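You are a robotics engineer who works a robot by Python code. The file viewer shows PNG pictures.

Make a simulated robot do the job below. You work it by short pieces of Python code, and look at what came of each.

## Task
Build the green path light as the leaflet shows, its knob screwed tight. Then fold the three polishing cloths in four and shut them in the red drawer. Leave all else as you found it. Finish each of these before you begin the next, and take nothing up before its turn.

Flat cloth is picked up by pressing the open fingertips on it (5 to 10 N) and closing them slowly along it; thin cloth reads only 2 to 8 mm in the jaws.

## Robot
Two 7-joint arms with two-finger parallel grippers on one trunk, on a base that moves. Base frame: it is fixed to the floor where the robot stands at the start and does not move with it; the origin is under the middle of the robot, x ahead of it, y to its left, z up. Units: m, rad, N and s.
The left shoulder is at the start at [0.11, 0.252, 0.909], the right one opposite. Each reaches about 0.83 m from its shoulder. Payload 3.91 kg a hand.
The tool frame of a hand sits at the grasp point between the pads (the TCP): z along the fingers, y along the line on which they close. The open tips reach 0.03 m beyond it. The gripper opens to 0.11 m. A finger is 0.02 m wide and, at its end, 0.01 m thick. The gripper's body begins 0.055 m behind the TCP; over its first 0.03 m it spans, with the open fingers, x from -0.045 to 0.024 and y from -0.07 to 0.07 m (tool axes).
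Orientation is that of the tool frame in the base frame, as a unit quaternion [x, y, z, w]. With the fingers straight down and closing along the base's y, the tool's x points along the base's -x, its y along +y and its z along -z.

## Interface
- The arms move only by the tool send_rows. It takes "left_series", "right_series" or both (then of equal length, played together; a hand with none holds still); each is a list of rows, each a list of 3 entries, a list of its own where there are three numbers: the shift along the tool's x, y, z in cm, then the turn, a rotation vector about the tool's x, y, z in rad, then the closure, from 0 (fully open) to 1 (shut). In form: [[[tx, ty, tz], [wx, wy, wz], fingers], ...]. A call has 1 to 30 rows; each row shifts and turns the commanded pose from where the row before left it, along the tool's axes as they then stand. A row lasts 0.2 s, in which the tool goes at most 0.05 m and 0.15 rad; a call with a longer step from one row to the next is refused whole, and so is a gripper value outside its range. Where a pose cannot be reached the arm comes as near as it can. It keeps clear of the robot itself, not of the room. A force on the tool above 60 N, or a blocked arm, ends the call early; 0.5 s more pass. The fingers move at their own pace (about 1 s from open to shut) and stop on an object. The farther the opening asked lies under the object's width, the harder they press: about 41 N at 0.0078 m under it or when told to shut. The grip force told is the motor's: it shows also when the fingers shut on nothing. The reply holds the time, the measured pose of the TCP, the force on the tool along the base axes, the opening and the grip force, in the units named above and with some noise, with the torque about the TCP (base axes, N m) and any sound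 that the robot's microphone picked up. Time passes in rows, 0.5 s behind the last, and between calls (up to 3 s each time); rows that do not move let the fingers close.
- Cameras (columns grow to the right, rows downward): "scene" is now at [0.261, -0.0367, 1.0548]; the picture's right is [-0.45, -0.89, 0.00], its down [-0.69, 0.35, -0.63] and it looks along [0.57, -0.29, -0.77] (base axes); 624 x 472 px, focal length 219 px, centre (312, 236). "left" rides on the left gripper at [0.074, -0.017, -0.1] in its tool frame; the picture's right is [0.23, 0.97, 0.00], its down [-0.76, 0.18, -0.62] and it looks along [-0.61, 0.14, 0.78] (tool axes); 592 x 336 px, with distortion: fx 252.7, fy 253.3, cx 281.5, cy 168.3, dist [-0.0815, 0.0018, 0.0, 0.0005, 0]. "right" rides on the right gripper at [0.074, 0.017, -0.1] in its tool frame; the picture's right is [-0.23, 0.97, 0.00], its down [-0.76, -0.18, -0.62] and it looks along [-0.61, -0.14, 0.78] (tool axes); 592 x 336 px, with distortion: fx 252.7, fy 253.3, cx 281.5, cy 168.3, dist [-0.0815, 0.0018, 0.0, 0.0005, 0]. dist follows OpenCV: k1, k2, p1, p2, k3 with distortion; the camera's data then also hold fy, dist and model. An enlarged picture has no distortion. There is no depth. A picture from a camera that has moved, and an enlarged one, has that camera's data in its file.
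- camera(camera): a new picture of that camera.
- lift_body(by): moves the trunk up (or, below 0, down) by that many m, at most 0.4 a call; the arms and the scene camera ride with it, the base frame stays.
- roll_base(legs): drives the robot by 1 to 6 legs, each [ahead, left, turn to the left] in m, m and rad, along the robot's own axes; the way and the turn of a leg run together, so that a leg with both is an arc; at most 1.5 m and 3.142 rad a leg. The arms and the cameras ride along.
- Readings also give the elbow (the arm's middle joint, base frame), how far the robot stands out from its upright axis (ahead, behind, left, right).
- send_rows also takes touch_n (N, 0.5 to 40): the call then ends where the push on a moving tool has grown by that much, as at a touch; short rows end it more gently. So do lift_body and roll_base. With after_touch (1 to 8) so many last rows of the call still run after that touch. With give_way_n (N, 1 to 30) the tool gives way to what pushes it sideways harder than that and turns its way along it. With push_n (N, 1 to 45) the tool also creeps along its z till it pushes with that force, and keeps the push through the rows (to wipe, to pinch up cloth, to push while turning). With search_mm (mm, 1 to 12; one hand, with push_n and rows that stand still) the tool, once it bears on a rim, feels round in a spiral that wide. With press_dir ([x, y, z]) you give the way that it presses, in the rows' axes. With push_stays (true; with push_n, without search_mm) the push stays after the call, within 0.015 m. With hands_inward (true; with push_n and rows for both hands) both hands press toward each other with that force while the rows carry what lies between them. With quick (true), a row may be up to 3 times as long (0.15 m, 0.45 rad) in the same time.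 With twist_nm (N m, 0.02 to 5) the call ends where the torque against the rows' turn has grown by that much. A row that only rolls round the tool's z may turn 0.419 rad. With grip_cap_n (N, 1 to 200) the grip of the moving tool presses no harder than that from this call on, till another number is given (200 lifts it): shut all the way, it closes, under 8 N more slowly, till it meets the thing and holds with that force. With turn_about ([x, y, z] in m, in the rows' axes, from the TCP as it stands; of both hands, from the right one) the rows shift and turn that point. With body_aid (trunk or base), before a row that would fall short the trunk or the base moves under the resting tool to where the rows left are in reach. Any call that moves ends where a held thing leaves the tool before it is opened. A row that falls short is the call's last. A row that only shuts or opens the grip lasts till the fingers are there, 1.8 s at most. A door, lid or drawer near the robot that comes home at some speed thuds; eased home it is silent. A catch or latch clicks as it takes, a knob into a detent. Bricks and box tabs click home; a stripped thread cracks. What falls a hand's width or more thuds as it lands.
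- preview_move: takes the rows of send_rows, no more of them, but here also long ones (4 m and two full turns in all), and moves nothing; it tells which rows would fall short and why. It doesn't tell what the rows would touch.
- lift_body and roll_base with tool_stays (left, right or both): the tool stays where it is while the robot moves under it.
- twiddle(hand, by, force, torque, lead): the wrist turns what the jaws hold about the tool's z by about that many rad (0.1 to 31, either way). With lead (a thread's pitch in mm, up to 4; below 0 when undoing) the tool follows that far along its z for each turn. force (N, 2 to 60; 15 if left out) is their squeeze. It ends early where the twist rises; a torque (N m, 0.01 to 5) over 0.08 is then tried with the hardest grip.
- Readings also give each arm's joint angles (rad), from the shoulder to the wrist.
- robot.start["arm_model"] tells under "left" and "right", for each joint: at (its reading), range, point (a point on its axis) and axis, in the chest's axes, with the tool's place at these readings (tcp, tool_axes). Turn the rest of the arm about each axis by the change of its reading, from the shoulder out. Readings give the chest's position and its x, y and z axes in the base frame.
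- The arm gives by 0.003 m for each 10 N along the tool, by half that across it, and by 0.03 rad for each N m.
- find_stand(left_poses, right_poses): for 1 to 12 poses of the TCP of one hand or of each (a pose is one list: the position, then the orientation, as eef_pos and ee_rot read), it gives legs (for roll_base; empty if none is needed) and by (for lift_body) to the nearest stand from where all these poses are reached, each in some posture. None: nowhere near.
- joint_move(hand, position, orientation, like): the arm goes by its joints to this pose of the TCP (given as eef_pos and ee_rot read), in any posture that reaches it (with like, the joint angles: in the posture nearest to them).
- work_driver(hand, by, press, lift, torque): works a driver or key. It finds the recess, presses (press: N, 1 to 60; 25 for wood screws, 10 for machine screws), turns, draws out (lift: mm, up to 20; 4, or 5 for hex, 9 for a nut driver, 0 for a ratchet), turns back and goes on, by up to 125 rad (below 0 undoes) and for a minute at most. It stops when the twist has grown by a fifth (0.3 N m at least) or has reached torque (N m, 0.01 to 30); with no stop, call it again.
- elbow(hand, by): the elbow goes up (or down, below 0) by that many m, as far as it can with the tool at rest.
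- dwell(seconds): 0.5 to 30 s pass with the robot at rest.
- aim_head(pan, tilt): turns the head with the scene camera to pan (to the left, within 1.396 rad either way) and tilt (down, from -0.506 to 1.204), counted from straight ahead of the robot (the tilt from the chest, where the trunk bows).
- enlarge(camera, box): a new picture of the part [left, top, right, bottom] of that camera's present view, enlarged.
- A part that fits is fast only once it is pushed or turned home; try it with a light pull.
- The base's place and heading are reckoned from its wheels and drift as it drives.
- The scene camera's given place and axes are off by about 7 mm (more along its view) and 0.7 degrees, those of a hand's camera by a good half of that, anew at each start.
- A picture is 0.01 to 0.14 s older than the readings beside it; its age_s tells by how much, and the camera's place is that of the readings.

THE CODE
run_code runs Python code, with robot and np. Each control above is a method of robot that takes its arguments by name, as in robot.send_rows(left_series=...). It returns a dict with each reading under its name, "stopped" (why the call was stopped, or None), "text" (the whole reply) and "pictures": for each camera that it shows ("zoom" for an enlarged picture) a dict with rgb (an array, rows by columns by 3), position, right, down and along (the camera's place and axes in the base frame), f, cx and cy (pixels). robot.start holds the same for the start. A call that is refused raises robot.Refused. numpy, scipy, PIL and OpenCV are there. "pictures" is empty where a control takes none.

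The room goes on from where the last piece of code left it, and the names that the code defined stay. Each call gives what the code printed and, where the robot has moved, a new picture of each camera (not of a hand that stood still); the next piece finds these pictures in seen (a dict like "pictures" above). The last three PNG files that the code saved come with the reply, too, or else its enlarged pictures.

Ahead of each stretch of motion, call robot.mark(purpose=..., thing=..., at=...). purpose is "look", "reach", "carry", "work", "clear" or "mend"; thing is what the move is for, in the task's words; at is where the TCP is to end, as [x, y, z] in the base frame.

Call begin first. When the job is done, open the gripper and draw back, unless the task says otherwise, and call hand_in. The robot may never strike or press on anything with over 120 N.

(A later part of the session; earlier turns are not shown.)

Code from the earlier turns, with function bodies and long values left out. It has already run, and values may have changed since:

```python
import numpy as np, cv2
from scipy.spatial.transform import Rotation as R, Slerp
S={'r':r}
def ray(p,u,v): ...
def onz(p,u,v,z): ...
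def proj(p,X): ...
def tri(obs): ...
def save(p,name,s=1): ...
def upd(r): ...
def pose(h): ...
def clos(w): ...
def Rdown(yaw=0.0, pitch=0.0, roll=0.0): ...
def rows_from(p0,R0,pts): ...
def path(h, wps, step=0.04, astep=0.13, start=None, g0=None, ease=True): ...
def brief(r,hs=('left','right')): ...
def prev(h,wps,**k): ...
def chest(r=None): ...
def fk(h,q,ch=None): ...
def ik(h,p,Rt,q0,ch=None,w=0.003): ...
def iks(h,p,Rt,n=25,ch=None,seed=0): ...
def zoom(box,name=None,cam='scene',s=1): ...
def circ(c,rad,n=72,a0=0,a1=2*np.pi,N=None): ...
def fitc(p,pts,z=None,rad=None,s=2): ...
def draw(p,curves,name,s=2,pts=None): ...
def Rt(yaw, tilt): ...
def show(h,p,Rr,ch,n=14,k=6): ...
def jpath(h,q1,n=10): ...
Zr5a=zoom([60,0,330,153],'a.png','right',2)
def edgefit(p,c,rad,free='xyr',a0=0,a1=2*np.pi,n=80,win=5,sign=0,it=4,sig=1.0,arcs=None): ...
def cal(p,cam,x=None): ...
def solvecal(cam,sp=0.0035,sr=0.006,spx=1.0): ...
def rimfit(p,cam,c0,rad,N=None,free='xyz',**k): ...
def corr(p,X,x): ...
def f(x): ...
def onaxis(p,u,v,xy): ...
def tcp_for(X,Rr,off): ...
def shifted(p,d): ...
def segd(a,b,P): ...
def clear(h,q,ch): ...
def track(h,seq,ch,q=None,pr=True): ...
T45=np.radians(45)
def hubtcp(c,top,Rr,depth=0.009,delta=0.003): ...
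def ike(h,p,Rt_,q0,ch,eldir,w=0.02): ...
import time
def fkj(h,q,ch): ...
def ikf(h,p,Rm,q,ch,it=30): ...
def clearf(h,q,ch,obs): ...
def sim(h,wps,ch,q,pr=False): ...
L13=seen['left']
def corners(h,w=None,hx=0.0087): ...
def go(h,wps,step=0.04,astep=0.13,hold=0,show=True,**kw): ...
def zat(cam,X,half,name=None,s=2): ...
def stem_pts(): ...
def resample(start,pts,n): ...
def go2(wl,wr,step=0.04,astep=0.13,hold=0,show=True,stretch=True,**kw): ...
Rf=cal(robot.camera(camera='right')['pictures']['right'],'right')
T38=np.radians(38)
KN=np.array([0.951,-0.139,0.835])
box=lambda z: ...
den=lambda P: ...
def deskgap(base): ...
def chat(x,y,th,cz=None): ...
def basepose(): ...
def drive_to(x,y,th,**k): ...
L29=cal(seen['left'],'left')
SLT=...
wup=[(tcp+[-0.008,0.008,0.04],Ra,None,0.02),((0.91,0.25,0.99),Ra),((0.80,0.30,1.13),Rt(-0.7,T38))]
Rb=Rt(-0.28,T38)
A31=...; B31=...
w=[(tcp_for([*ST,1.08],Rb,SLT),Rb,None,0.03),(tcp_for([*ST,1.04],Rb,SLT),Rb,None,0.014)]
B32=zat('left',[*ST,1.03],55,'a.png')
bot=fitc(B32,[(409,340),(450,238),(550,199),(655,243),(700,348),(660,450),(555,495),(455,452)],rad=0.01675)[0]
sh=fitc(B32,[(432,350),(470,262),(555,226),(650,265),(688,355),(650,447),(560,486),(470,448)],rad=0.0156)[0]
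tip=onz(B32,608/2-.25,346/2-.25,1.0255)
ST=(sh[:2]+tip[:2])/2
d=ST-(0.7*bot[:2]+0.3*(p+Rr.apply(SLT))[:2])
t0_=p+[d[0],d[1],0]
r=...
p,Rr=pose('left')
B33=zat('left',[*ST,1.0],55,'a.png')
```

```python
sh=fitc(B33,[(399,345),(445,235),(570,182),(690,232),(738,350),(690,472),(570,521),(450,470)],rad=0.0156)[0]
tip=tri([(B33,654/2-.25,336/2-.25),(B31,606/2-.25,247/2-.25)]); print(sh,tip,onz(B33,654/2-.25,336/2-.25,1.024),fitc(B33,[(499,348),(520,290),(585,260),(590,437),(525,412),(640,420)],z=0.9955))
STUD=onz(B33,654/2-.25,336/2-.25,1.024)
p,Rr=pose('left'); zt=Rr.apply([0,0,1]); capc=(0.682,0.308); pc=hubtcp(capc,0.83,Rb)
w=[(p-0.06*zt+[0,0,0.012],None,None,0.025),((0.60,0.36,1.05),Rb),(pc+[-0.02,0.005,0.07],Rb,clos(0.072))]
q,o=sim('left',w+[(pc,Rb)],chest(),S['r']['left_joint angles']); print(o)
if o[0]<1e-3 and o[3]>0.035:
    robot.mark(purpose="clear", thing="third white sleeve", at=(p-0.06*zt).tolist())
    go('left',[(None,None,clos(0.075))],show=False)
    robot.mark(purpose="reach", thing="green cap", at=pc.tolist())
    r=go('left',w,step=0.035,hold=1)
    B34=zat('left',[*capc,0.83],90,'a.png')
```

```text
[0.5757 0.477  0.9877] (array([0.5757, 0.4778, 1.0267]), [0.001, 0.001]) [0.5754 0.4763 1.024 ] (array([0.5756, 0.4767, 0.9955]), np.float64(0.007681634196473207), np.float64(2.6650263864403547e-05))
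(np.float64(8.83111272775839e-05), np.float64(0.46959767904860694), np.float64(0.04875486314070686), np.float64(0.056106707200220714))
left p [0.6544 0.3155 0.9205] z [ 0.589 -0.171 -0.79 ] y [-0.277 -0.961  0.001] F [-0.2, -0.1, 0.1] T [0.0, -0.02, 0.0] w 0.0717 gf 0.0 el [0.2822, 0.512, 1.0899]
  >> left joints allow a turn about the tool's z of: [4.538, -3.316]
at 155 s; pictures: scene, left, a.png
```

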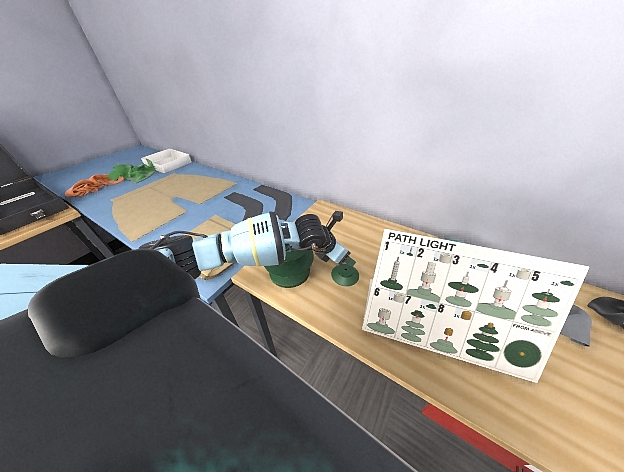

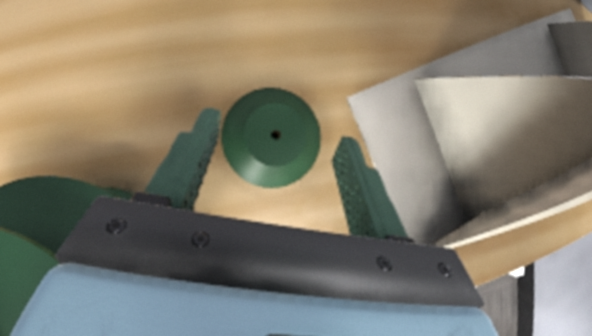

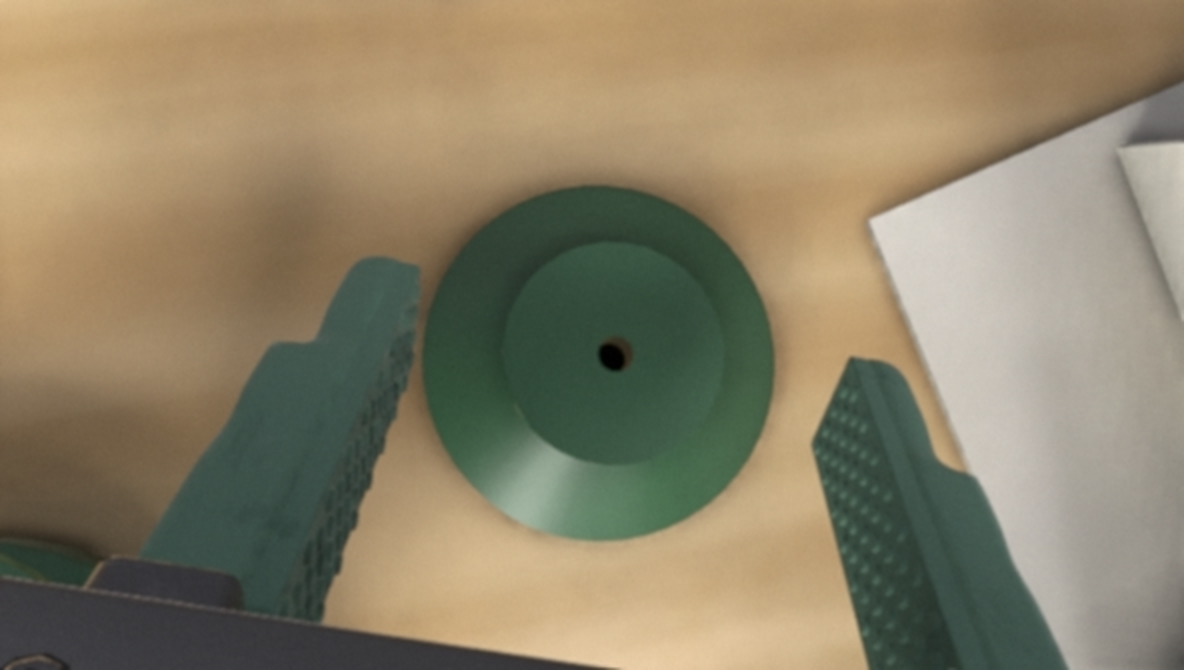

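```python
c=fitc(B34,[(502,350),(535,272),(612,241),(692,273),(725,352),(692,432),(613,465),(535,432)],rad=0.0275)[0]; a=edgefit(B34,c,0.0275,free='xyz',win=2); print(c,a,edgefit(B34,[*c[:2],0.801],0.049,win=8))
Rc=Rt(-0.12,T38); top=0.5*a[0][2]+0.5*0.829
pc=hubtcp(a[0][:2],top,Rc,depth=0.0105)
r=go('left',[(pc+[0,0,0.018],Rc,clos(0.068),0.028)],show=False)
r=go('left',[(pc,Rc,None,0.004)],touch_n=2.5); print(corners('left'))
if not r['bad']:
    r=go('left',[(None,None,1.0)],grip_cap_n=28,hold=1)
    robot.mark(purpose="carry", thing="green cap", at=hubtcp(STUD[:2],1.01,Rb).tolist())
    p,Rr=pose('left'); r=go('left',[(p+[0,0,0.03],None,None,0.012)],hold=1)
    B35=zat('left',[*capc,0.86],80,'a.png')
```

```text
[0.6804 0.3041 0.8292] (array([0.6804, 0.3041, 0.8276]), 0.0275, 0.2516889341381645) (array([0.6806, 0.3041, 0.801 ]), np.float64(0.049091456795930286), 0.12513905294325026)
left p [0.6721 0.3047 0.8474] z [ 0.611 -0.07  -0.788] y [-0.117 -0.993 -0.002] F [-0.1, -0.1, 0.1] T [0.0, -0.01, 0.0] w 0.0687 gf 0.1 el [0.2919, 0.4701, 1.0501]
  >> left joints allow a turn about the tool's z of: [4.887, -2.967]
[[0.7013 0.3359 0.8292]
 [0.6877 0.3375 0.8185]
 [0.6932 0.2677 0.829 ]
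 [0.6796 0.2693 0.8183]]
left p [0.6727 0.3044 0.8486] z [ 0.611 -0.072 -0.788] y [-0.118 -0.993 -0.001] F [-0.1, 0.3, 2.6] T [-0.01, -0.02, -0.02] w 0.0546 gf 25.6 el [0.2938, 0.471, 1.054]
  >> left joints allow a turn about the tool's z of: [4.887, -2.967]
left p [0.6721 0.3045 0.8783] z [ 0.61  -0.072 -0.789] y [-0.118 -0.993 -0.   ] F [0.0, 0.0, -1.1] T [0.0, 0.02, -0.02] w 0.0546 gf 25.7 el [0.295, 0.4789, 1.0641]
  >> left joints allow a turn about the tool's z of: [4.887, -2.967]
at 159 s; pictures: scene, left, a.png
```

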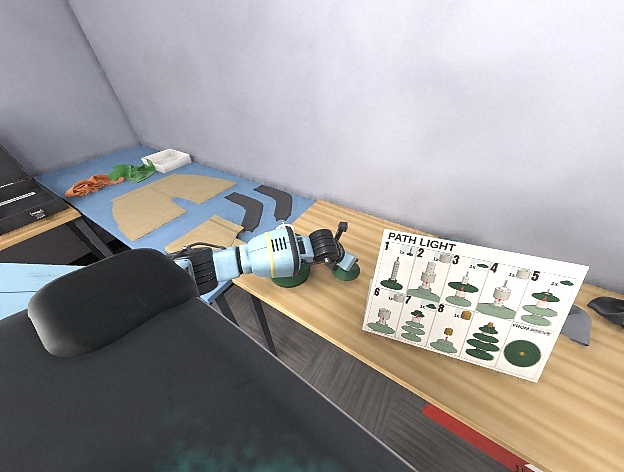

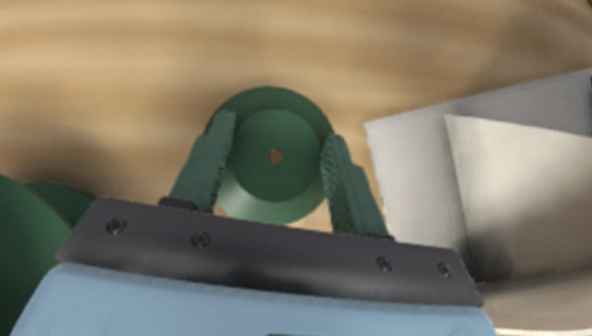

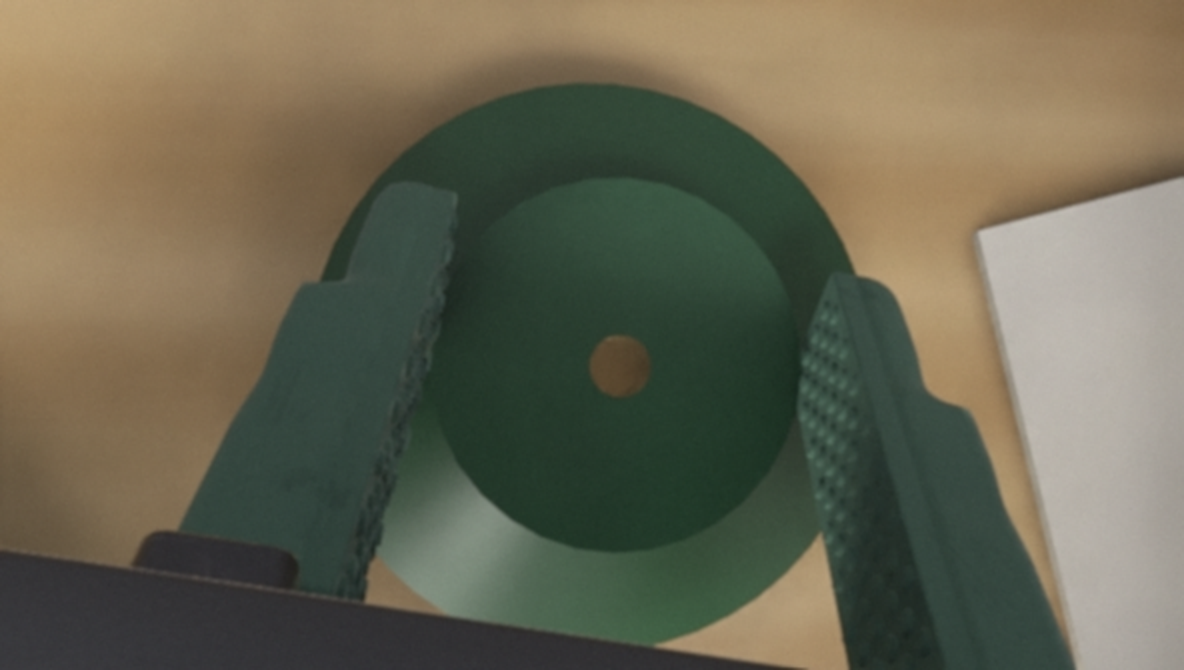

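```python
p,Rr=pose('left')
c=fitc(B35,[(500,215),(560,186),(620,177),(720,207),(785,290),(770,470),(700,533),(620,552),(530,530),(455,455)],rad=0.0275)[0]; a=edgefit(B35,c,0.0275,free='xyz',win=2,arcs=[(-1.0,0.8),(2.1,4.0)])
sk=edgefit(B35,a[0]-[0,0,0.028],0.049,free='xyz',win=6,arcs=[(-1.0,0.8),(2.2,2.5),(3.4,3.9)]); hole=onz(B35,620/2-.25,365.5/2-.25,a[0][2]); print(c,a,sk,hole)
HT=Rr.inv().apply(hole-p); print(HT)
w=[(tcp_for([0.665,0.315,0.98],Rc,HT),Rc),(tcp_for([0.635,0.37,1.068],Rb,HT),Rb),(tcp_for([*STUD[:2],1.068],Rb,HT),Rb,None,0.03),(tcp_for([*STUD[:2],1.043],Rb,HT),Rb,None,0.009)]
r=go('left',w,step=0.035,hold=2)
B36=zat('left',[*STUD[:2],1.043],30,'a.png'); A36=zat('scene',[*STUD[:2],1.02],30,'b.png')
```

```text
[0.6792 0.3041 0.8559] (array([0.6791, 0.3042, 0.8554]), 0.0275, 0.24370714524839984) (array([0.6792, 0.3045, 0.8294]), 0.049, 0.007203823146297462) [0.6791 0.3042 0.8554]
[-0.0086 -0.0005  0.0223]
left p [0.5682 0.4789 1.0647] z [ 0.594 -0.17  -0.786] y [-0.276 -0.961 -0.001] F [0.0, 0.0, -1.0] T [0.0, 0.03, -0.02] w 0.0546 gf 25.0 el [0.1599, 0.6009, 1.2132]
  >> left joints allow a turn about the tool's z of: [3.142, -2.793]
at 163 s; pictures: scene, left, a.png, b.png
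```

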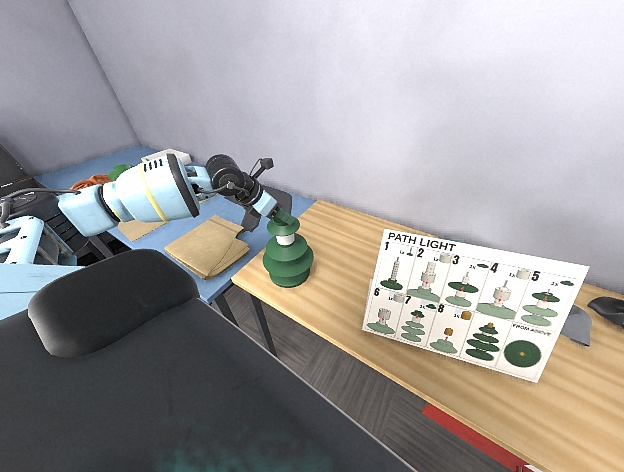

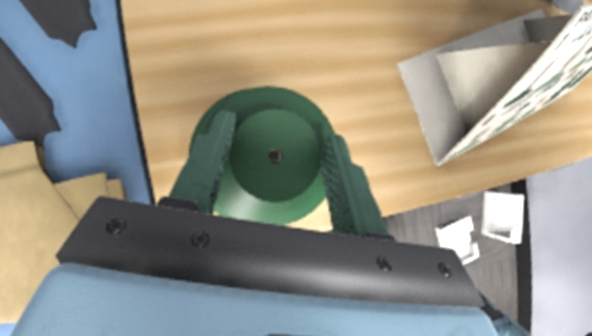

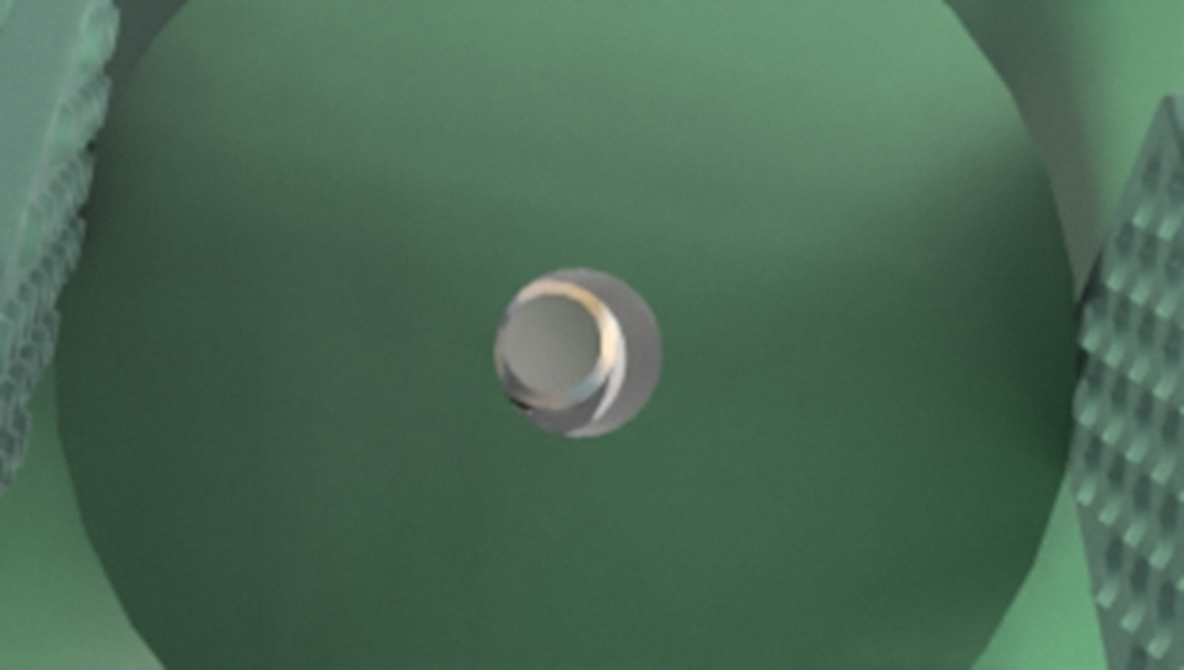

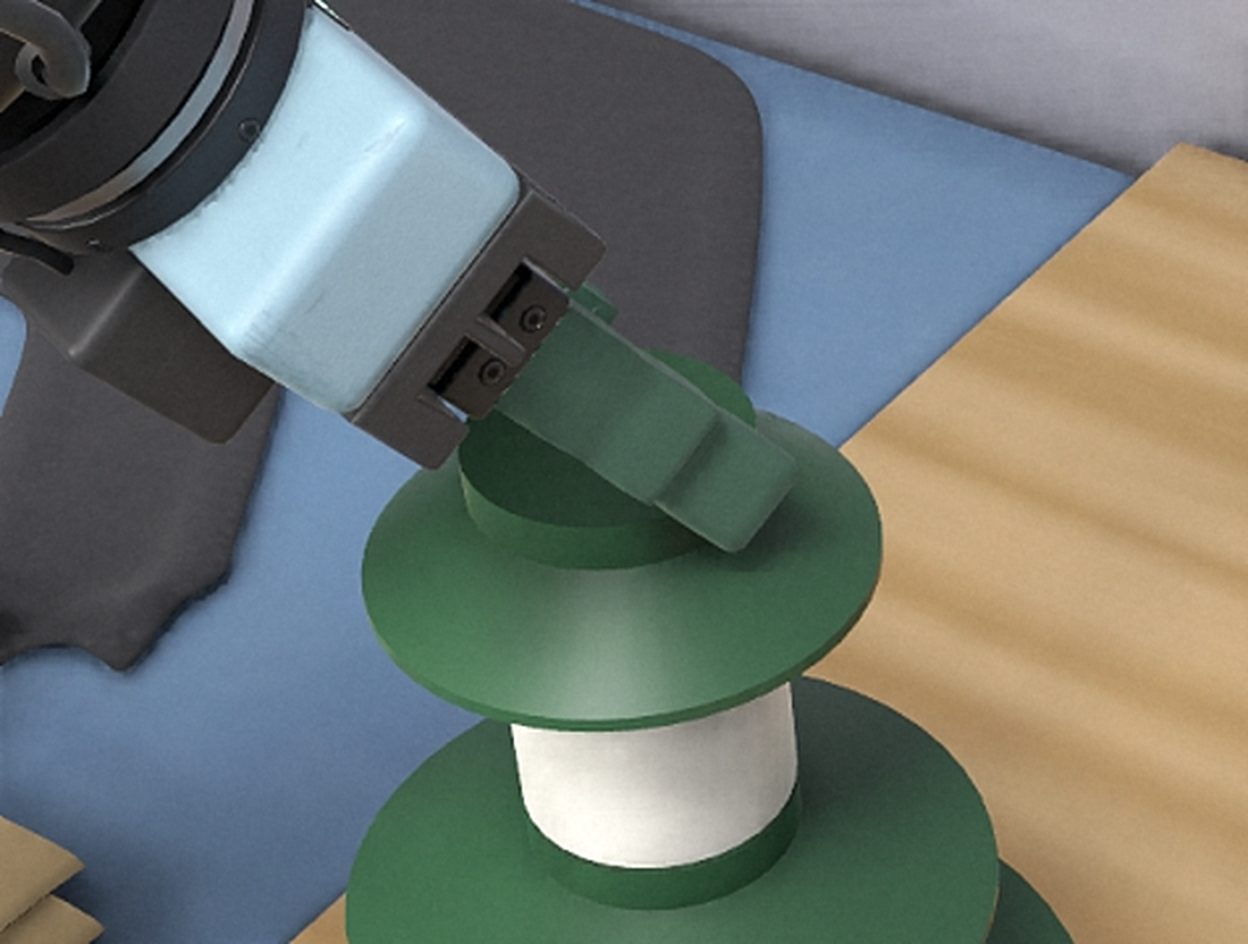

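```python
p,Rr=pose('left'); hz=(p+Rr.apply(HT))[2]
hole=onz(B36,579/2-.25,352/2-.25,hz); tip=onz(B36,552/2-.25,345/2-.25,1.024); d=tip[:2]-hole[:2]; print(hole,tip,d)
t0_=p+[d[0],d[1],0]
r=go('left',[(t0_-[0,0,0.002],Rb,None,0.003),(t0_-[0,0,0.042],Rb,None,0.002)],touch_n=3.0)
p,Rr=pose('left'); print('top',p+Rr.apply(HT))
B37=zat('left',[*STUD[:2],1.01],40,'a.png')
```

```text
[0.5751 0.4771 1.0419] [0.576  0.4765 1.024 ] [ 0.0009 -0.0007]
STOPPED: stopped in row 19 (left hand): the force on the tool changed by as much as was asked; the commanded pose now lies on the row's line, as far along as the tool got
left p [0.5702 0.4782 1.032 ] z [ 0.589 -0.172 -0.79 ] y [-0.276 -0.961  0.004] F [0.0, 0.4, 0.4] T [0.02, 0.01, -0.01] w 0.0543 gf 25.7 el [0.163, 0.5989, 1.2031]
  >> left joints allow a turn about the tool's z of: [3.142, -2.793]
  >> stopped in row 19 (left hand): the force on the tool changed by as much as was asked; the commanded pose now lies on the row's line, as far along as the tool got
top [0.577  0.4767 1.0091]
at 167 s; pictures: scene, left, a.png
```

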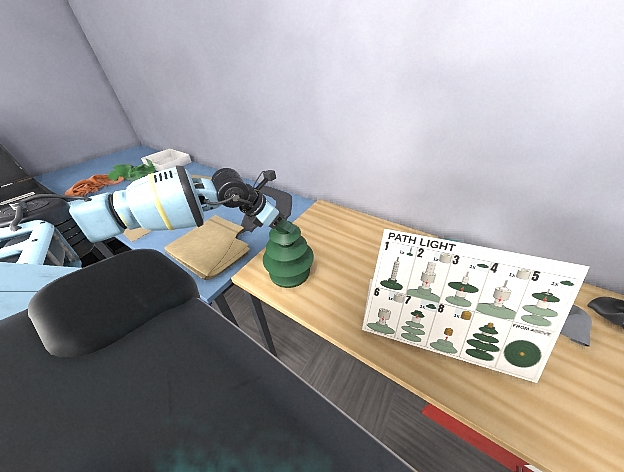

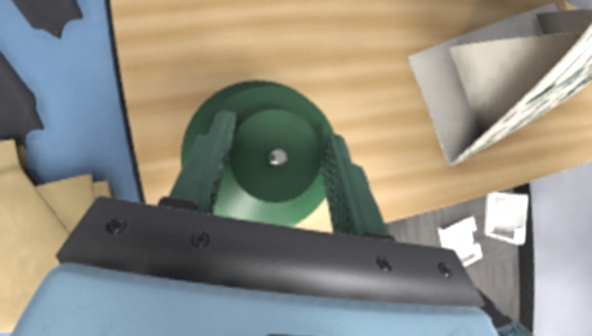

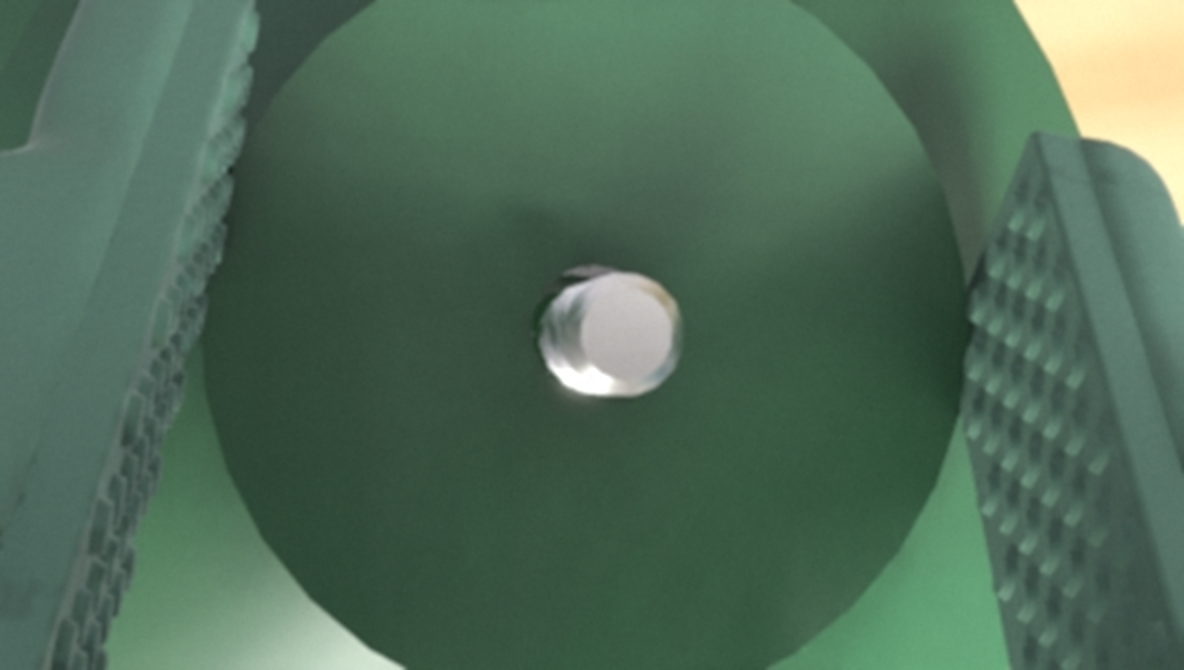

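```python
qr=np.array(S['r']['right_joint angles']); print(qr, tri([(L29,505,6),(cal(L13,'left'),503,111),(cal(Zr5a,'right'),700/2,210/2)]))
rg=np.random.default_rng(7); res=[]; t0=time.time()
while time.time()-t0<45:
    base=np.array([rg.uniform(0.2,0.36),rg.uniform(-0.42,-0.05),rg.uniform(0.3,1.1)]); ch=chat(*base); gap=deskgap(base)
    if gap<0.055: continue
    y1=rg.uniform(0.5,2.5); Rk=Rt(y1,0)
    q,o=sim('right',[(KN+[-0.01,-0.03,0.14],Rk),(KN,Rk)],ch,qr)
    if o[0]>1e-3: continue
    res.append((min(gap/1.3,o[3],o[1]/3,(q[3]-0.35)/3),base.round(2),round(y1,2),round(gap,3),np.round(o,3),q.round(2)))
res.sort(key=lambda x:-x[0]); print(len(res))
for x in res[:10]: print(x[1:])
```

```text
[ 0.822  1.677 -0.749  2.149 -1.557  1.445 -0.365] (array([ 0.9477, -0.1356,  0.8114]), [0.0034, 0.0072, 0.0042])
1093
(array([ 0.25, -0.3 ,  1.09]), 2.21, np.float64(0.056), array([0.   , 0.406, 0.644, 0.043]), array([ 0.9 ,  0.93, -0.82,  1.02, -1.98,  1.35, -1.16]))
(array([ 0.25, -0.31,  1.04]), 1.88, np.float64(0.055), array([0.   , 0.35 , 0.644, 0.04 ]), array([ 0.96,  0.82, -0.82,  0.94, -2.05,  1.38, -0.86]))
(array([ 0.25, -0.29,  1.05]), 2.32, np.float64(0.058), array([0.   , 0.375, 0.644, 0.04 ]), array([ 0.94,  0.87, -0.83,  0.98, -2.02,  1.37, -1.3 ]))
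(array([ 0.25, -0.33,  1.05]), 1.51, np.float64(0.059), array([0.   , 0.331, 0.644, 0.037]), array([ 1.02,  0.76, -0.83,  0.85, -2.08,  1.38, -0.53]))
(array([ 0.25, -0.24,  1.  ]), 2.45, np.float64(0.056), array([0.   , 0.411, 0.644, 0.037]), array([ 0.88,  0.94, -0.83,  1.08, -1.98,  1.35, -1.45]))
(array([ 0.25, -0.3 ,  1.03]), 1.66, np.float64(0.063), array([0.   , 0.351, 0.644, 0.035]), array([ 0.97,  0.82, -0.82,  0.92, -2.05,  1.38, -0.68]))
(array([ 0.25, -0.31,  1.  ]), 2.37, np.float64(0.062), array([0.   , 0.332, 0.644, 0.034]), array([ 1.02,  0.76, -0.85,  0.85, -2.06,  1.38, -1.41]))
(array([ 0.25, -0.26,  0.97]), 1.72, np.float64(0.06), array([0.   , 0.352, 0.644, 0.033]), array([ 0.95,  0.83, -0.82,  0.98, -2.05,  1.38, -0.75]))
(array([ 0.24, -0.27,  1.03]), 2.44, np.float64(0.067), array([0.   , 0.391, 0.644, 0.033]), array([ 0.93,  0.89, -0.83,  0.97, -2.  ,  1.36, -1.47]))
(array([ 0.25, -0.21,  0.93]), 2.46, np.float64(0.056), array([0.   , 0.392, 0.644, 0.033]), array([ 0.9 ,  0.91, -0.84,  1.08, -2.  ,  1.36, -1.5 ]))
at 167 s; pictures: none, as the robot has not moved
```

```python
p,Rr=pose('right'); qe,e,mg=ike('right',p,Rr,qr,chest(),[0,-1,0.8]); print(qe.round(2),fk('right',qe)[2][3],S['r']['right_elbow'])
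for base in [(0.25,-0.3,1.0),(0.25,-0.25,0.95),(0.26,-0.3,0.9),(0.26,-0.2,0.85)]:
  for q0 in (qr,qe):
    ch=chat(*base); Rk=Rt(1.9,0); q,o=sim('right',[(KN+[-0.01,-0.03,0.14],Rk),(KN,Rk)],ch,q0); print(base,round(deskgap(np.array(base)),3),np.round(o,3),q.round(2))
print()
ST=np.array([0.569,0.476])
for base in [(0.12,0.35,0.2),(0.12,0.3,0.4),(0.12,0.38,0.0),(0.15,0.3,0.3)]:
  for q0 in (qr,qe):
    ch=chat(*base); Rk=Rt(0.9,0); q,o=sim('right',[((0.45,0.2,1.1),Rk),((*ST,1.09),Rk),((*ST,1.04),Rk)],ch,q0); print(base,np.round(o,3),q.round(2))
```

```text
[ 0.02  2.19 -0.33  2.15 -1.22  0.86 -0.48] [ 0.204  -0.5042  1.4296] [0.159, -0.5632, 1.276]
(0.25, -0.3, 1.0) 0.061 [0.    0.334 0.644 0.034] [ 1.01  0.77 -0.84  0.88 -2.07  1.38 -0.93]
(0.25, -0.3, 1.0) 0.061 [0.062 0.    0.654 0.048] [-1.1   2.41  0.25  1.28 -0.92  0.53 -0.77]
(0.25, -0.25, 0.95) 0.059 [0.    0.349 0.644 0.033] [ 0.95  0.83 -0.83  0.99 -2.05  1.39 -0.94]
(0.25, -0.25, 0.95) 0.059 [0.04  0.    0.652 0.043] [-1.14  2.57 -0.18  1.25  0.14  0.42 -1.53]
(0.26, -0.3, 0.9) 0.058 [0.    0.271 0.644 0.028] [ 1.1   0.6  -0.87  0.75 -2.13  1.39 -0.98]
(0.26, -0.3, 0.9) 0.058 [0.067 0.    0.664 0.042] [-1.11  2.57  0.2   1.32 -0.67  0.47 -0.93]
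(0.26, -0.2, 0.85) 0.052 [0.    0.332 0.644 0.03 ] [ 0.95  0.81 -0.84  1.05 -2.07  1.4  -0.97]
(0.26, -0.2, 0.85) 0.052 [0.142 0.    0.652 0.043] [-1.13  2.57 -0.05  1.26 -0.34  0.41 -1.23]

(0.12, 0.35, 0.2) [0.    0.009 0.124 0.141] [ 1.46  0.05 -1.25  1.36 -1.91  1.8   0.53]
(0.12, 0.35, 0.2) [0.38  0.    0.231 0.141] [-1.15  2.57  2.52  1.7  -2.06  2.01  0.77]
(0.12, 0.3, 0.4) [0.    0.005 0.124 0.113] [ 1.46  0.16 -1.23  1.41 -1.9   1.8   0.66]
(0.12, 0.3, 0.4) [0.512 0.    0.185 0.114] [-1.15  2.52  1.22  1.91 -1.48  0.97  0.76]
(0.12, 0.38, 0.0) [0.    0.021 0.125 0.162] [ 1.49 -0.11 -1.29  1.22 -1.91  1.77  0.37]
(0.12, 0.38, 0.0) [0.645 0.    0.27  0.169] [-1.15  2.56  2.57  1.79 -2.12  2.01  0.65]
(0.15, 0.3, 0.3) [0.005 0.003 0.125 0.112] [ 1.48  0.04 -1.28  1.39 -1.88  1.79  0.68]
(0.15, 0.3, 0.3) [0.503 0.    0.208 0.102] [-1.15  2.56  1.26  1.97 -1.49  0.94  0.79]
at 167 s; pictures: none, as the robot has not moved
```

```python
def swivel(h,q,ch,dz):
    q=np.array(q,float); p,Rm,pts,_=fkj(h,q,ch); z0=pts[3][2]
    for k in range(200):
        pp,Rc,pts,axs=fkj(h,q,ch)
        if abs(pts[3][2]-z0)>=abs(dz): break
        J=np.r_[np.cross(axs,pp-pts).T,axs.T]; n=np.linalg.svd(J)[2][-1]
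        g=(np.cross(axs[:3],pts[3]-pts[:3])[:,2]@n[:3]); n*=np.sign(g*dz)
        q2,e,mg=ikf(h,p,Rm,q+0.03*n,ch)
        if mg<0.05: break
        q=q2
    return q
for base in [(0.25,-0.3,1.05),(0.25,-0.26,0.98)]:
  ch=chat(*base); Rk=Rt(1.9,0); print(fkj('right',qr,ch)[0].round(2))
  q,o=sim('right',[((0.92,-0.23,1.0),Rk)],ch,qr); print(np.round(o,3),q.round(2))
  for dz in (0,0.04,0.08):
    q1=swivel('right',q,ch,dz) if dz else q; q2,o=sim('right',[(KN+[0,-0.01,0.08],Rk),(KN,Rk)],ch,q1); print(base,dz,np.round(o,3),q1.round(2),q2.round(2))
    _,o=sim('right',[(KN+[0,-0.01,0.1],Rk),((0.86,-0.33,1.08),Rk)],ch,q2); qq=_
    ch2=chat(0.12,0.35,0.2); print('   carry',fkj('right',qq,ch2)[0].round(2)); q3,o=sim('right',[((0.5,0.25,1.09),Rt(0.9,0)),((*ST,1.09),Rt(0.9,0)),((*ST,1.04),Rt(0.9,0))],ch2,qq); print('   ',np.round(o,3),q3.round(2))
```

```text
[ 0.8  -0.27  1.05]
[0.    0.444 0.727 0.069] [ 0.86  1.36 -0.72  1.62 -1.73  1.56 -0.67]
(0.25, -0.3, 1.05) 0 [0.    0.439 0.647 0.04 ] [ 0.86  1.36 -0.72  1.62 -1.73  1.56 -0.67] [ 0.95  0.86 -0.84  0.97 -2.01  1.37 -0.88]
   carry [ 0.5  -0.13  1.08]
    [0.    0.012 0.123 0.14 ] [ 1.45  0.04 -1.23  1.36 -1.93  1.82  0.52]
(0.25, -0.3, 1.05) 0.04 [0.    0.648 0.647 0.045] [ 1.56  1.42 -1.55  1.62 -1.6   1.42 -0.65] [ 1.32  0.95 -1.62  0.97 -1.55  1.11 -0.83]
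   carry [ 0.5  -0.13  1.08]
    [0.    0.219 0.128 0.142] [ 1.68  0.09 -1.56  1.36 -1.63  1.57  0.57]
(0.25, -0.3, 1.05) 0.08 [0.    0.141 0.647 0.043] [ 2.29  1.36 -2.41  1.62 -1.47  1.27 -0.66] [ 1.64  0.86 -2.31  0.97 -1.09  0.89 -0.89]
   carry [ 0.5  -0.13  1.08]
    [0.    0.063 0.128 0.142] [ 2.07 -0.02 -2.11  1.36 -1.09  1.14  0.48]
[ 0.8  -0.27  1.05]
[0.    0.43  0.727 0.068] [ 0.87  1.34 -0.72  1.62 -1.74  1.58 -0.72]
(0.25, -0.26, 0.98) 0 [0.    0.428 0.647 0.036] [ 0.87  1.34 -0.72  1.62 -1.74  1.58 -0.72] [ 0.94  0.86 -0.84  1.   -2.02  1.38 -0.92]
   carry [ 0.5  -0.13  1.08]
    [0.    0.015 0.124 0.14 ] [ 1.45  0.04 -1.23  1.36 -1.93  1.82  0.52]
(0.25, -0.26, 0.98) 0.04 [0.    0.63  0.647 0.041] [ 1.51  1.41 -1.49  1.62 -1.62  1.43 -0.7 ] [ 1.29  0.94 -1.56  1.   -1.61  1.14 -0.85]
   carry [ 0.5  -0.13  1.08]
    [0.    0.225 0.128 0.142] [ 1.65  0.09 -1.51  1.36 -1.67  1.6   0.57]
(0.25, -0.26, 0.98) 0.08 [0.    0.228 0.647 0.041] [ 2.21  1.36 -2.32  1.62 -1.49  1.29 -0.71] [ 1.63  0.87 -2.26  1.   -1.15  0.9  -0.91]
   carry [ 0.5  -0.13  1.08]
    [0.    0.206 0.128 0.142] [ 2.03  0.   -2.06  1.36 -1.15  1.19  0.5 ]
at 167 s; pictures: none, as the robot has not moved
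```

```python
def sweep(x,y,th,qs=None,n=12):
    b=basepose(); dth=th-b[2]; d=R.from_euler('z',-b[2]).apply([x-b[0],y-b[1],0])[:2]
    Vf=lambda a:(np.array([[np.sin(a),-(1-np.cos(a))],[1-np.cos(a),np.sin(a)]])/a if abs(a)>1e-6 else np.eye(2))
    v=np.linalg.solve(Vf(dth),d)
    for t in np.linspace(0,1,n+1):
        pp=b[:2]+R.from_euler('z',b[2]).apply([*(Vf(dth*t)@v*t),0])[:2]; bb=np.array([*pp,b[2]+dth*t]); ch=chat(*bb); s=''
        for h in ('left','right'):
            q=np.array((qs or {}).get(h,S['r'][h+'_joint angles'])); s+=' %s %s %s'%(h[0],fkj(h,q,ch)[0].round(2),np.round(clearf(h,q,ch,stem_pts()),2))
        print(bb.round(2),'gap %.2f'%deskgap(bb),s)
p,Rr=pose('left'); zt=Rr.apply([0,0,1])
robot.mark(purpose="clear", thing="green cap", at=[0.46,0.55,1.1])
go('left',[(None,None,clos(0.075))],show=False)
r=go('left',[(p-0.06*zt,None,None,0.025),((0.46,0.56,1.10),Rt(-0.4,T45))])
A38=zat('scene',[*ST,0.93],45,'a.png')
sweep(0.25,-0.32,1.07)
```

```text
left p [0.4601 0.5597 1.1005] z [ 0.654 -0.278 -0.704] y [-0.394 -0.919 -0.003] F [-0.3, 0.3, 0.5] T [-0.01, 0.01, -0.04] w 0.0753 gf 0.1 el [0.0399, 0.5908, 1.3219]
  >> left joints allow a turn about the tool's z of: [2.443, -5.411]
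[0.11 0.02 0.05] gap 0.28  l [0.46 0.56 1.1 ] [0.27 0.42] r [ 0.44 -0.43  1.05] [0.79 0.38]
[ 0.11 -0.01  0.13] gap 0.29  l [0.41 0.56 1.1 ] [0.3  0.44] r [ 0.47 -0.43  1.05] [0.8  0.36]
[ 0.11 -0.04  0.22] gap 0.28  l [0.36 0.55 1.1 ] [0.34 0.47] r [ 0.51 -0.43  1.05] [0.82 0.34]
[ 0.11 -0.08  0.3 ] gap 0.26  l [0.31 0.53 1.1 ] [0.37 0.49] r [ 0.54 -0.43  1.05] [0.83 0.31]
[ 0.12 -0.11  0.39] gap 0.25  l [0.27 0.52 1.1 ] [0.41 0.51] r [ 0.57 -0.42  1.05] [0.84 0.29]
[ 0.13 -0.14  0.47] gap 0.23  l [0.22 0.5  1.1 ] [0.45 0.53] r [ 0.61 -0.41  1.05] [0.84 0.26]
[ 0.14 -0.17  0.56] gap 0.21  l [0.18 0.47 1.1 ] [0.49 0.55] r [ 0.64 -0.4   1.05] [0.83 0.23]
[ 0.15 -0.2   0.64] gap 0.18  l [0.14 0.45 1.1 ] [0.53 0.57] r [ 0.67 -0.39  1.05] [0.82 0.21]
[ 0.17 -0.22  0.73] gap 0.16  l [0.1  0.41 1.1 ] [0.57 0.59] r [ 0.7  -0.37  1.05] [0.8  0.18]
[ 0.18 -0.25  0.81] gap 0.14  l [0.06 0.38 1.1 ] [0.61 0.6 ] r [ 0.73 -0.35  1.05] [0.79 0.15]
[ 0.2  -0.28  0.9 ] gap 0.11  l [0.03 0.34 1.1 ] [0.65 0.62] r [ 0.76 -0.33  1.05] [0.78 0.13]
[ 0.23 -0.3   0.98] gap 0.09  l [-0.   0.3  1.1] [0.68 0.64] r [ 0.78 -0.3   1.05] [0.76 0.11]
[ 0.25 -0.32  1.07] gap 0.06  l [-0.03  0.26  1.1 ] [0.72 0.65] r [ 0.8  -0.28  1.05] [0.74 0.09]
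at 170 s; pictures: scene, left, a.png
```

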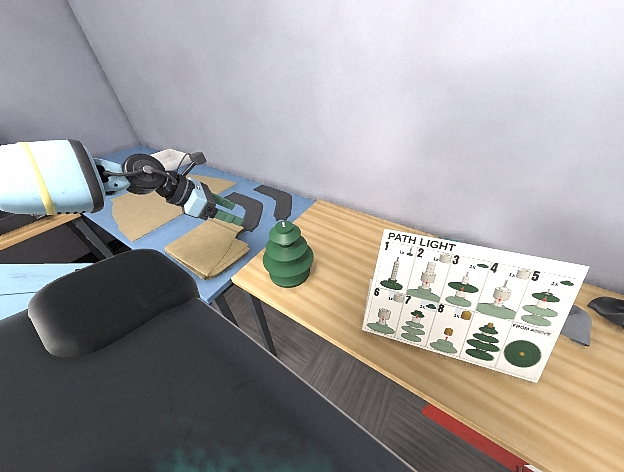

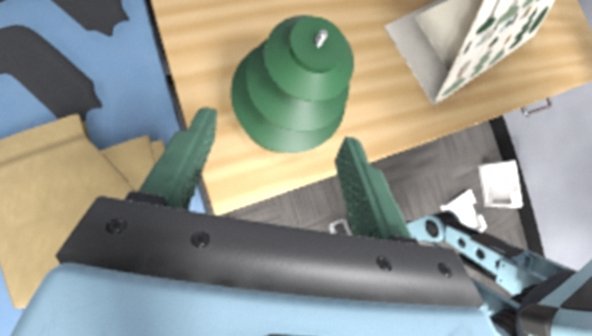

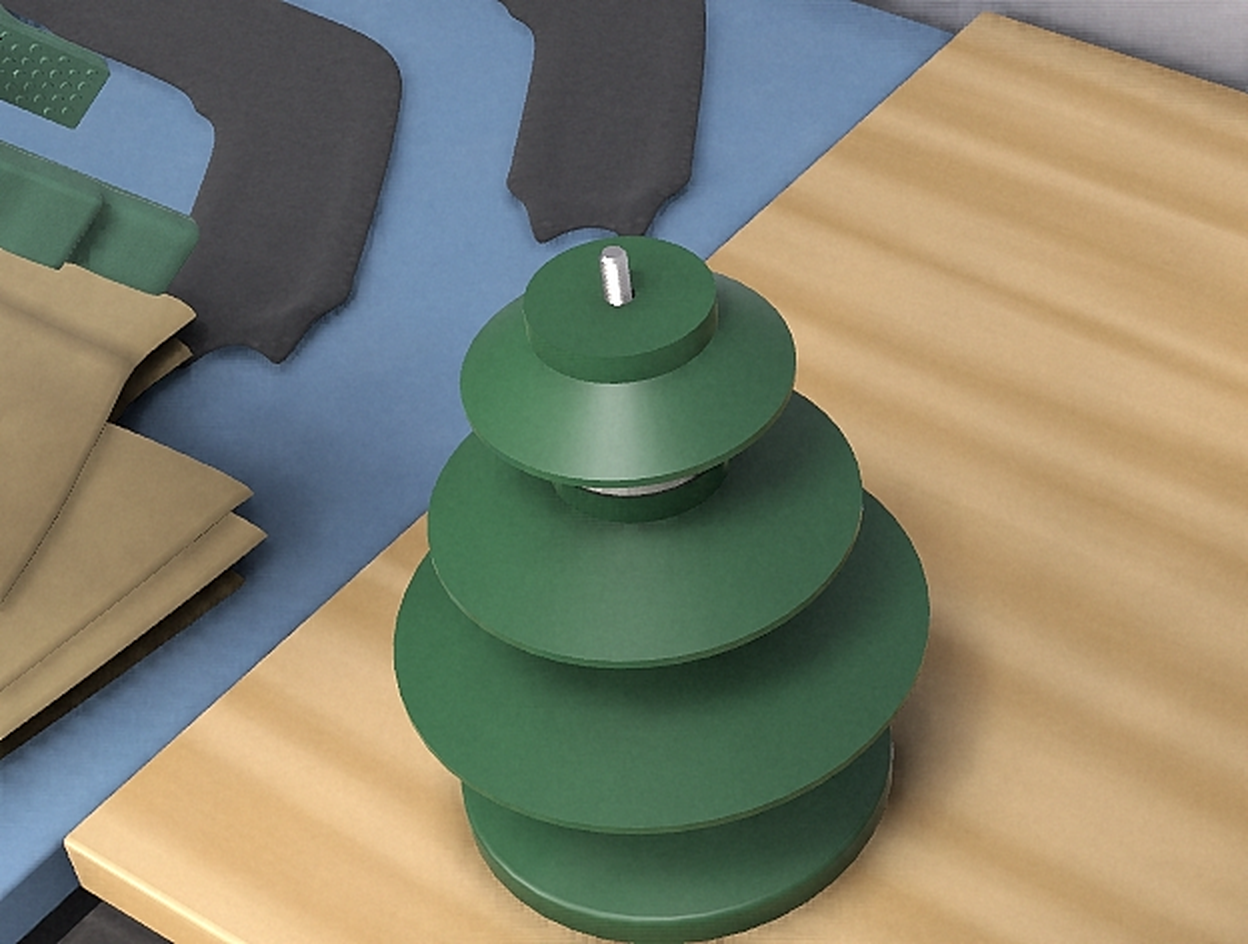

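```python
robot.mark(purpose="reach", thing="brass knob", at=KN.tolist())
r=drive_to(0.25,-0.32,1.07)
if not r['stopped']:
    Rk=Rt(1.9,0)
    r=go('right',[((0.93,-0.20,0.97),Rk,clos(0.05))],step=0.035,hold=1)
    B39=zat('right',[0.948,-0.137,0.815],70,'a.png')
```

```text
STOPPED: stopped in leg 1: the robot was blocked (the scanner: something stands in the base's way); the commanded pose is now the measured one
left p [0.1218 0.4353 1.1003] z [ 0.692  0.159 -0.705] y [ 0.221 -0.975 -0.003] F [0.0, 0.2, -0.2] T [-0.01, -0.03, -0.04] w 0.0753 gf 0.0 el [-0.2369, 0.2151, 1.322]
right p [ 0.6806 -0.3806  1.048 ] z [ 0.004 -0.001 -1.   ] y [ 1.    -0.025  0.004] F [-0.3, -0.5, -0.1] T [0.08, -0.04, 0.01] w 0.0798 gf 0.0 el [0.5359, -0.65, 1.2759]
  >> stops so far: 1
  >> stopped in leg 1: the robot was blocked (the scanner: something stands in the base's way); the commanded pose is now the measured one
base [0.1546, -0.2049, 0.67] [ 0.1552 -0.2058  0.672 ] [0.42, 0.28, 0.66, 0.65]
at 177 s; pictures: scene, right, left
```

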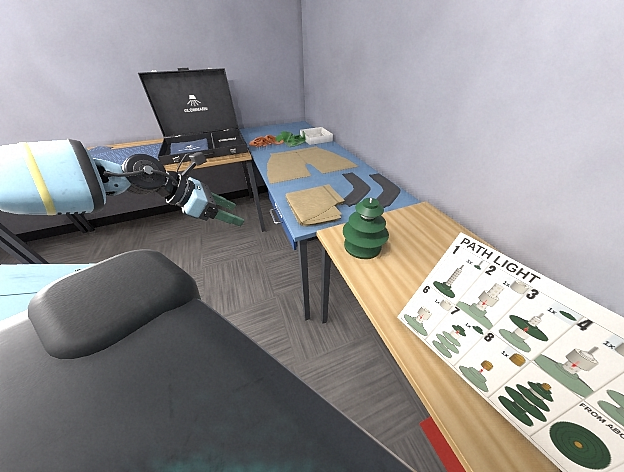

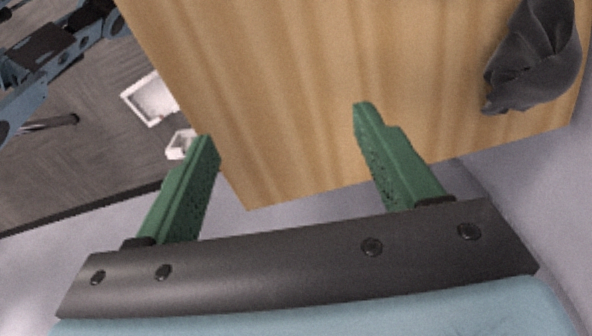

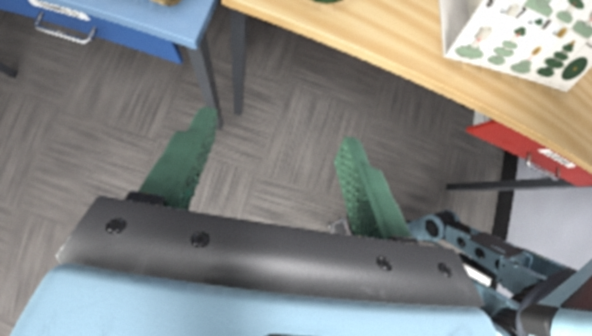

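```python
Rn=cal(seen['right'],'right'); Ln=cal(seen['left'],'left')
Zn=cal(zoom([0,0,260,180],'a.png','right',2),'right')
print('now',[onz(Rn,u,v,0.03).round(3) for u,v in [(120,95),(150,127),(156,71),(180,108)]])
print('before',[onz(Rf,u,v,0.03).round(3) for u,v in [(332,92),(313,141),(353,151),(368,102)]])
print('desk corner now',onz(Rn,247,210,0.8),'leg',onz(Rn,76,119,0), 'left cam: desk legs',onz(Ln,238,113,0),onz(Ln,218,127,0),onz(Ln,448,188,0))
```

```text
now [array([-0.15 , -0.552,  0.03 ]), array([-0.102, -0.745,  0.03 ]), array([ 0.079, -0.502,  0.03 ]), array([ 0.1  , -0.693,  0.03 ])]
before [array([ 0.114, -0.476,  0.03 ]), array([-0.13 , -0.545,  0.03 ]), array([-0.078, -0.751,  0.03 ]), array([ 0.158, -0.639,  0.03 ])]
desk corner now [ 0.5372 -0.661   0.8   ] leg [-0.4959 -0.601   0.    ] left cam: desk legs [0.4688 0.6187 0.    ] [0.3639 0.6781 0.    ] [ 0.5758 -0.6158  0.    ]
at 177 s; pictures: a.png
```

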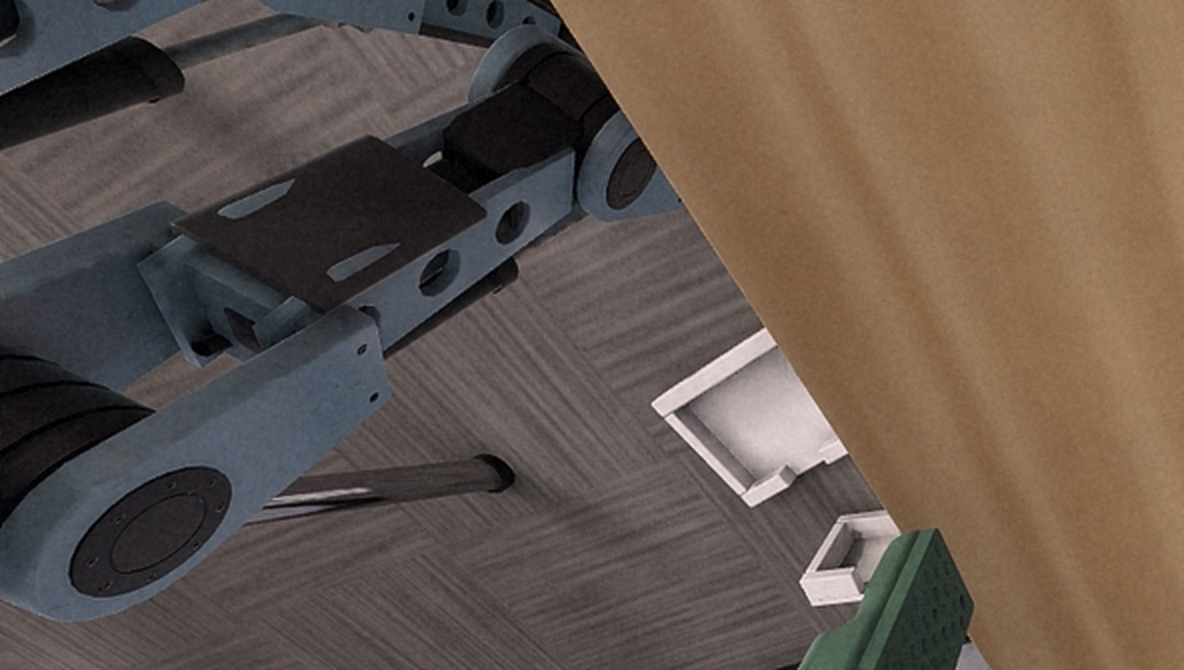

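```python
qr=np.array(S['r']['right_joint angles']); rg=np.random.default_rng(8); res=[]; t0=time.time(); KN=np.array([0.946,-0.137,0.835])
while time.time()-t0<45:
    base=np.array([rg.uniform(0.2,0.38),rg.uniform(-0.32,-0.05),rg.uniform(0.1,1.3)]); ch=chat(*base); gap=deskgap(base)
    if gap<0.045 or np.hypot(base[0]-0.12,base[1]+0.45)<0.3: continue
    Rk=Rt(1.9,0)
    q,o=sim('right',[((0.92,-0.25,1.0),Rk)],ch,qr)
    if o[0]>1e-3: continue
    q=swivel('right',q,ch,0.04); q,o=sim('right',[(KN+[0,-0.01,0.08],Rk),(KN,Rk)],ch,q)
    if o[0]>1e-3: continue
    res.append((min(gap/1.2,o[3],o[1]/3,(q[3]-0.35)/3),base.round(2),round(gap,3),np.round(o,3),q.round(2),fkj('right',qr,ch)[0].round(2)))
res.sort(key=lambda x:-x[0]); print(len(res))
for x in res[:10]: print(x[1:])
```

```text
1523
(array([ 0.23, -0.14,  1.29]), np.float64(0.051), array([0.   , 0.45 , 0.643, 0.044]), array([ 0.27,  1.67, -1.04,  1.43, -1.23,  0.68, -0.98]), array([0.76, 0.02, 1.05]))
(array([ 0.23, -0.16,  1.27]), np.float64(0.053), array([0.   , 0.476, 0.643, 0.042]), array([ 0.22,  1.62, -0.9 ,  1.41, -1.33,  0.76, -0.92]), array([ 0.76, -0.  ,  1.05]))
(array([ 0.24, -0.17,  1.24]), np.float64(0.05), array([0.   , 0.518, 0.643, 0.042]), array([ 0.22,  1.53, -0.75,  1.4 , -1.48,  0.88, -0.86]), array([ 0.77, -0.04,  1.05]))
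(array([ 0.23, -0.15,  1.29]), np.float64(0.055), array([0.   , 0.463, 0.643, 0.042]), array([ 0.27,  1.65, -1.01,  1.4 , -1.25,  0.71, -0.98]), array([0.76, 0.01, 1.05]))
(array([ 0.22, -0.1 ,  1.3 ]), np.float64(0.054), array([0.   , 0.424, 0.606, 0.042]), array([ 0.37,  1.72, -1.27,  1.41, -1.05,  0.59, -1.16]), array([0.75, 0.07, 1.05]))
(array([ 0.23, -0.16,  1.29]), np.float64(0.059), array([0.   , 0.471, 0.643, 0.041]), array([ 0.26,  1.63, -0.98,  1.39, -1.26,  0.73, -0.96]), array([0.76, 0.01, 1.05]))
(array([ 0.22, -0.09,  1.3 ]), np.float64(0.054), array([0.   , 0.42 , 0.595, 0.041]), array([ 0.4 ,  1.72, -1.33,  1.4 , -1.  ,  0.57, -1.21]), array([0.75, 0.08, 1.05]))
(array([ 0.24, -0.17,  1.27]), np.float64(0.049), array([0.   , 0.48 , 0.643, 0.045]), array([ 0.2 ,  1.6 , -0.84,  1.42, -1.38,  0.79, -0.87]), array([ 0.77, -0.02,  1.05]))
(array([ 0.23, -0.16,  1.24]), np.float64(0.054), array([0.   , 0.506, 0.643, 0.04 ]), array([ 0.19,  1.55, -0.76,  1.39, -1.43,  0.85, -0.89]), array([ 0.77, -0.03,  1.05]))
(array([ 0.22, -0.08,  1.29]), np.float64(0.054), array([0.   , 0.424, 0.591, 0.04 ]), array([ 0.4 ,  1.72, -1.32,  1.4 , -1.  ,  0.58, -1.22]), array([0.75, 0.08, 1.05]))
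at 177 s; pictures: none, as the robot has not moved
```

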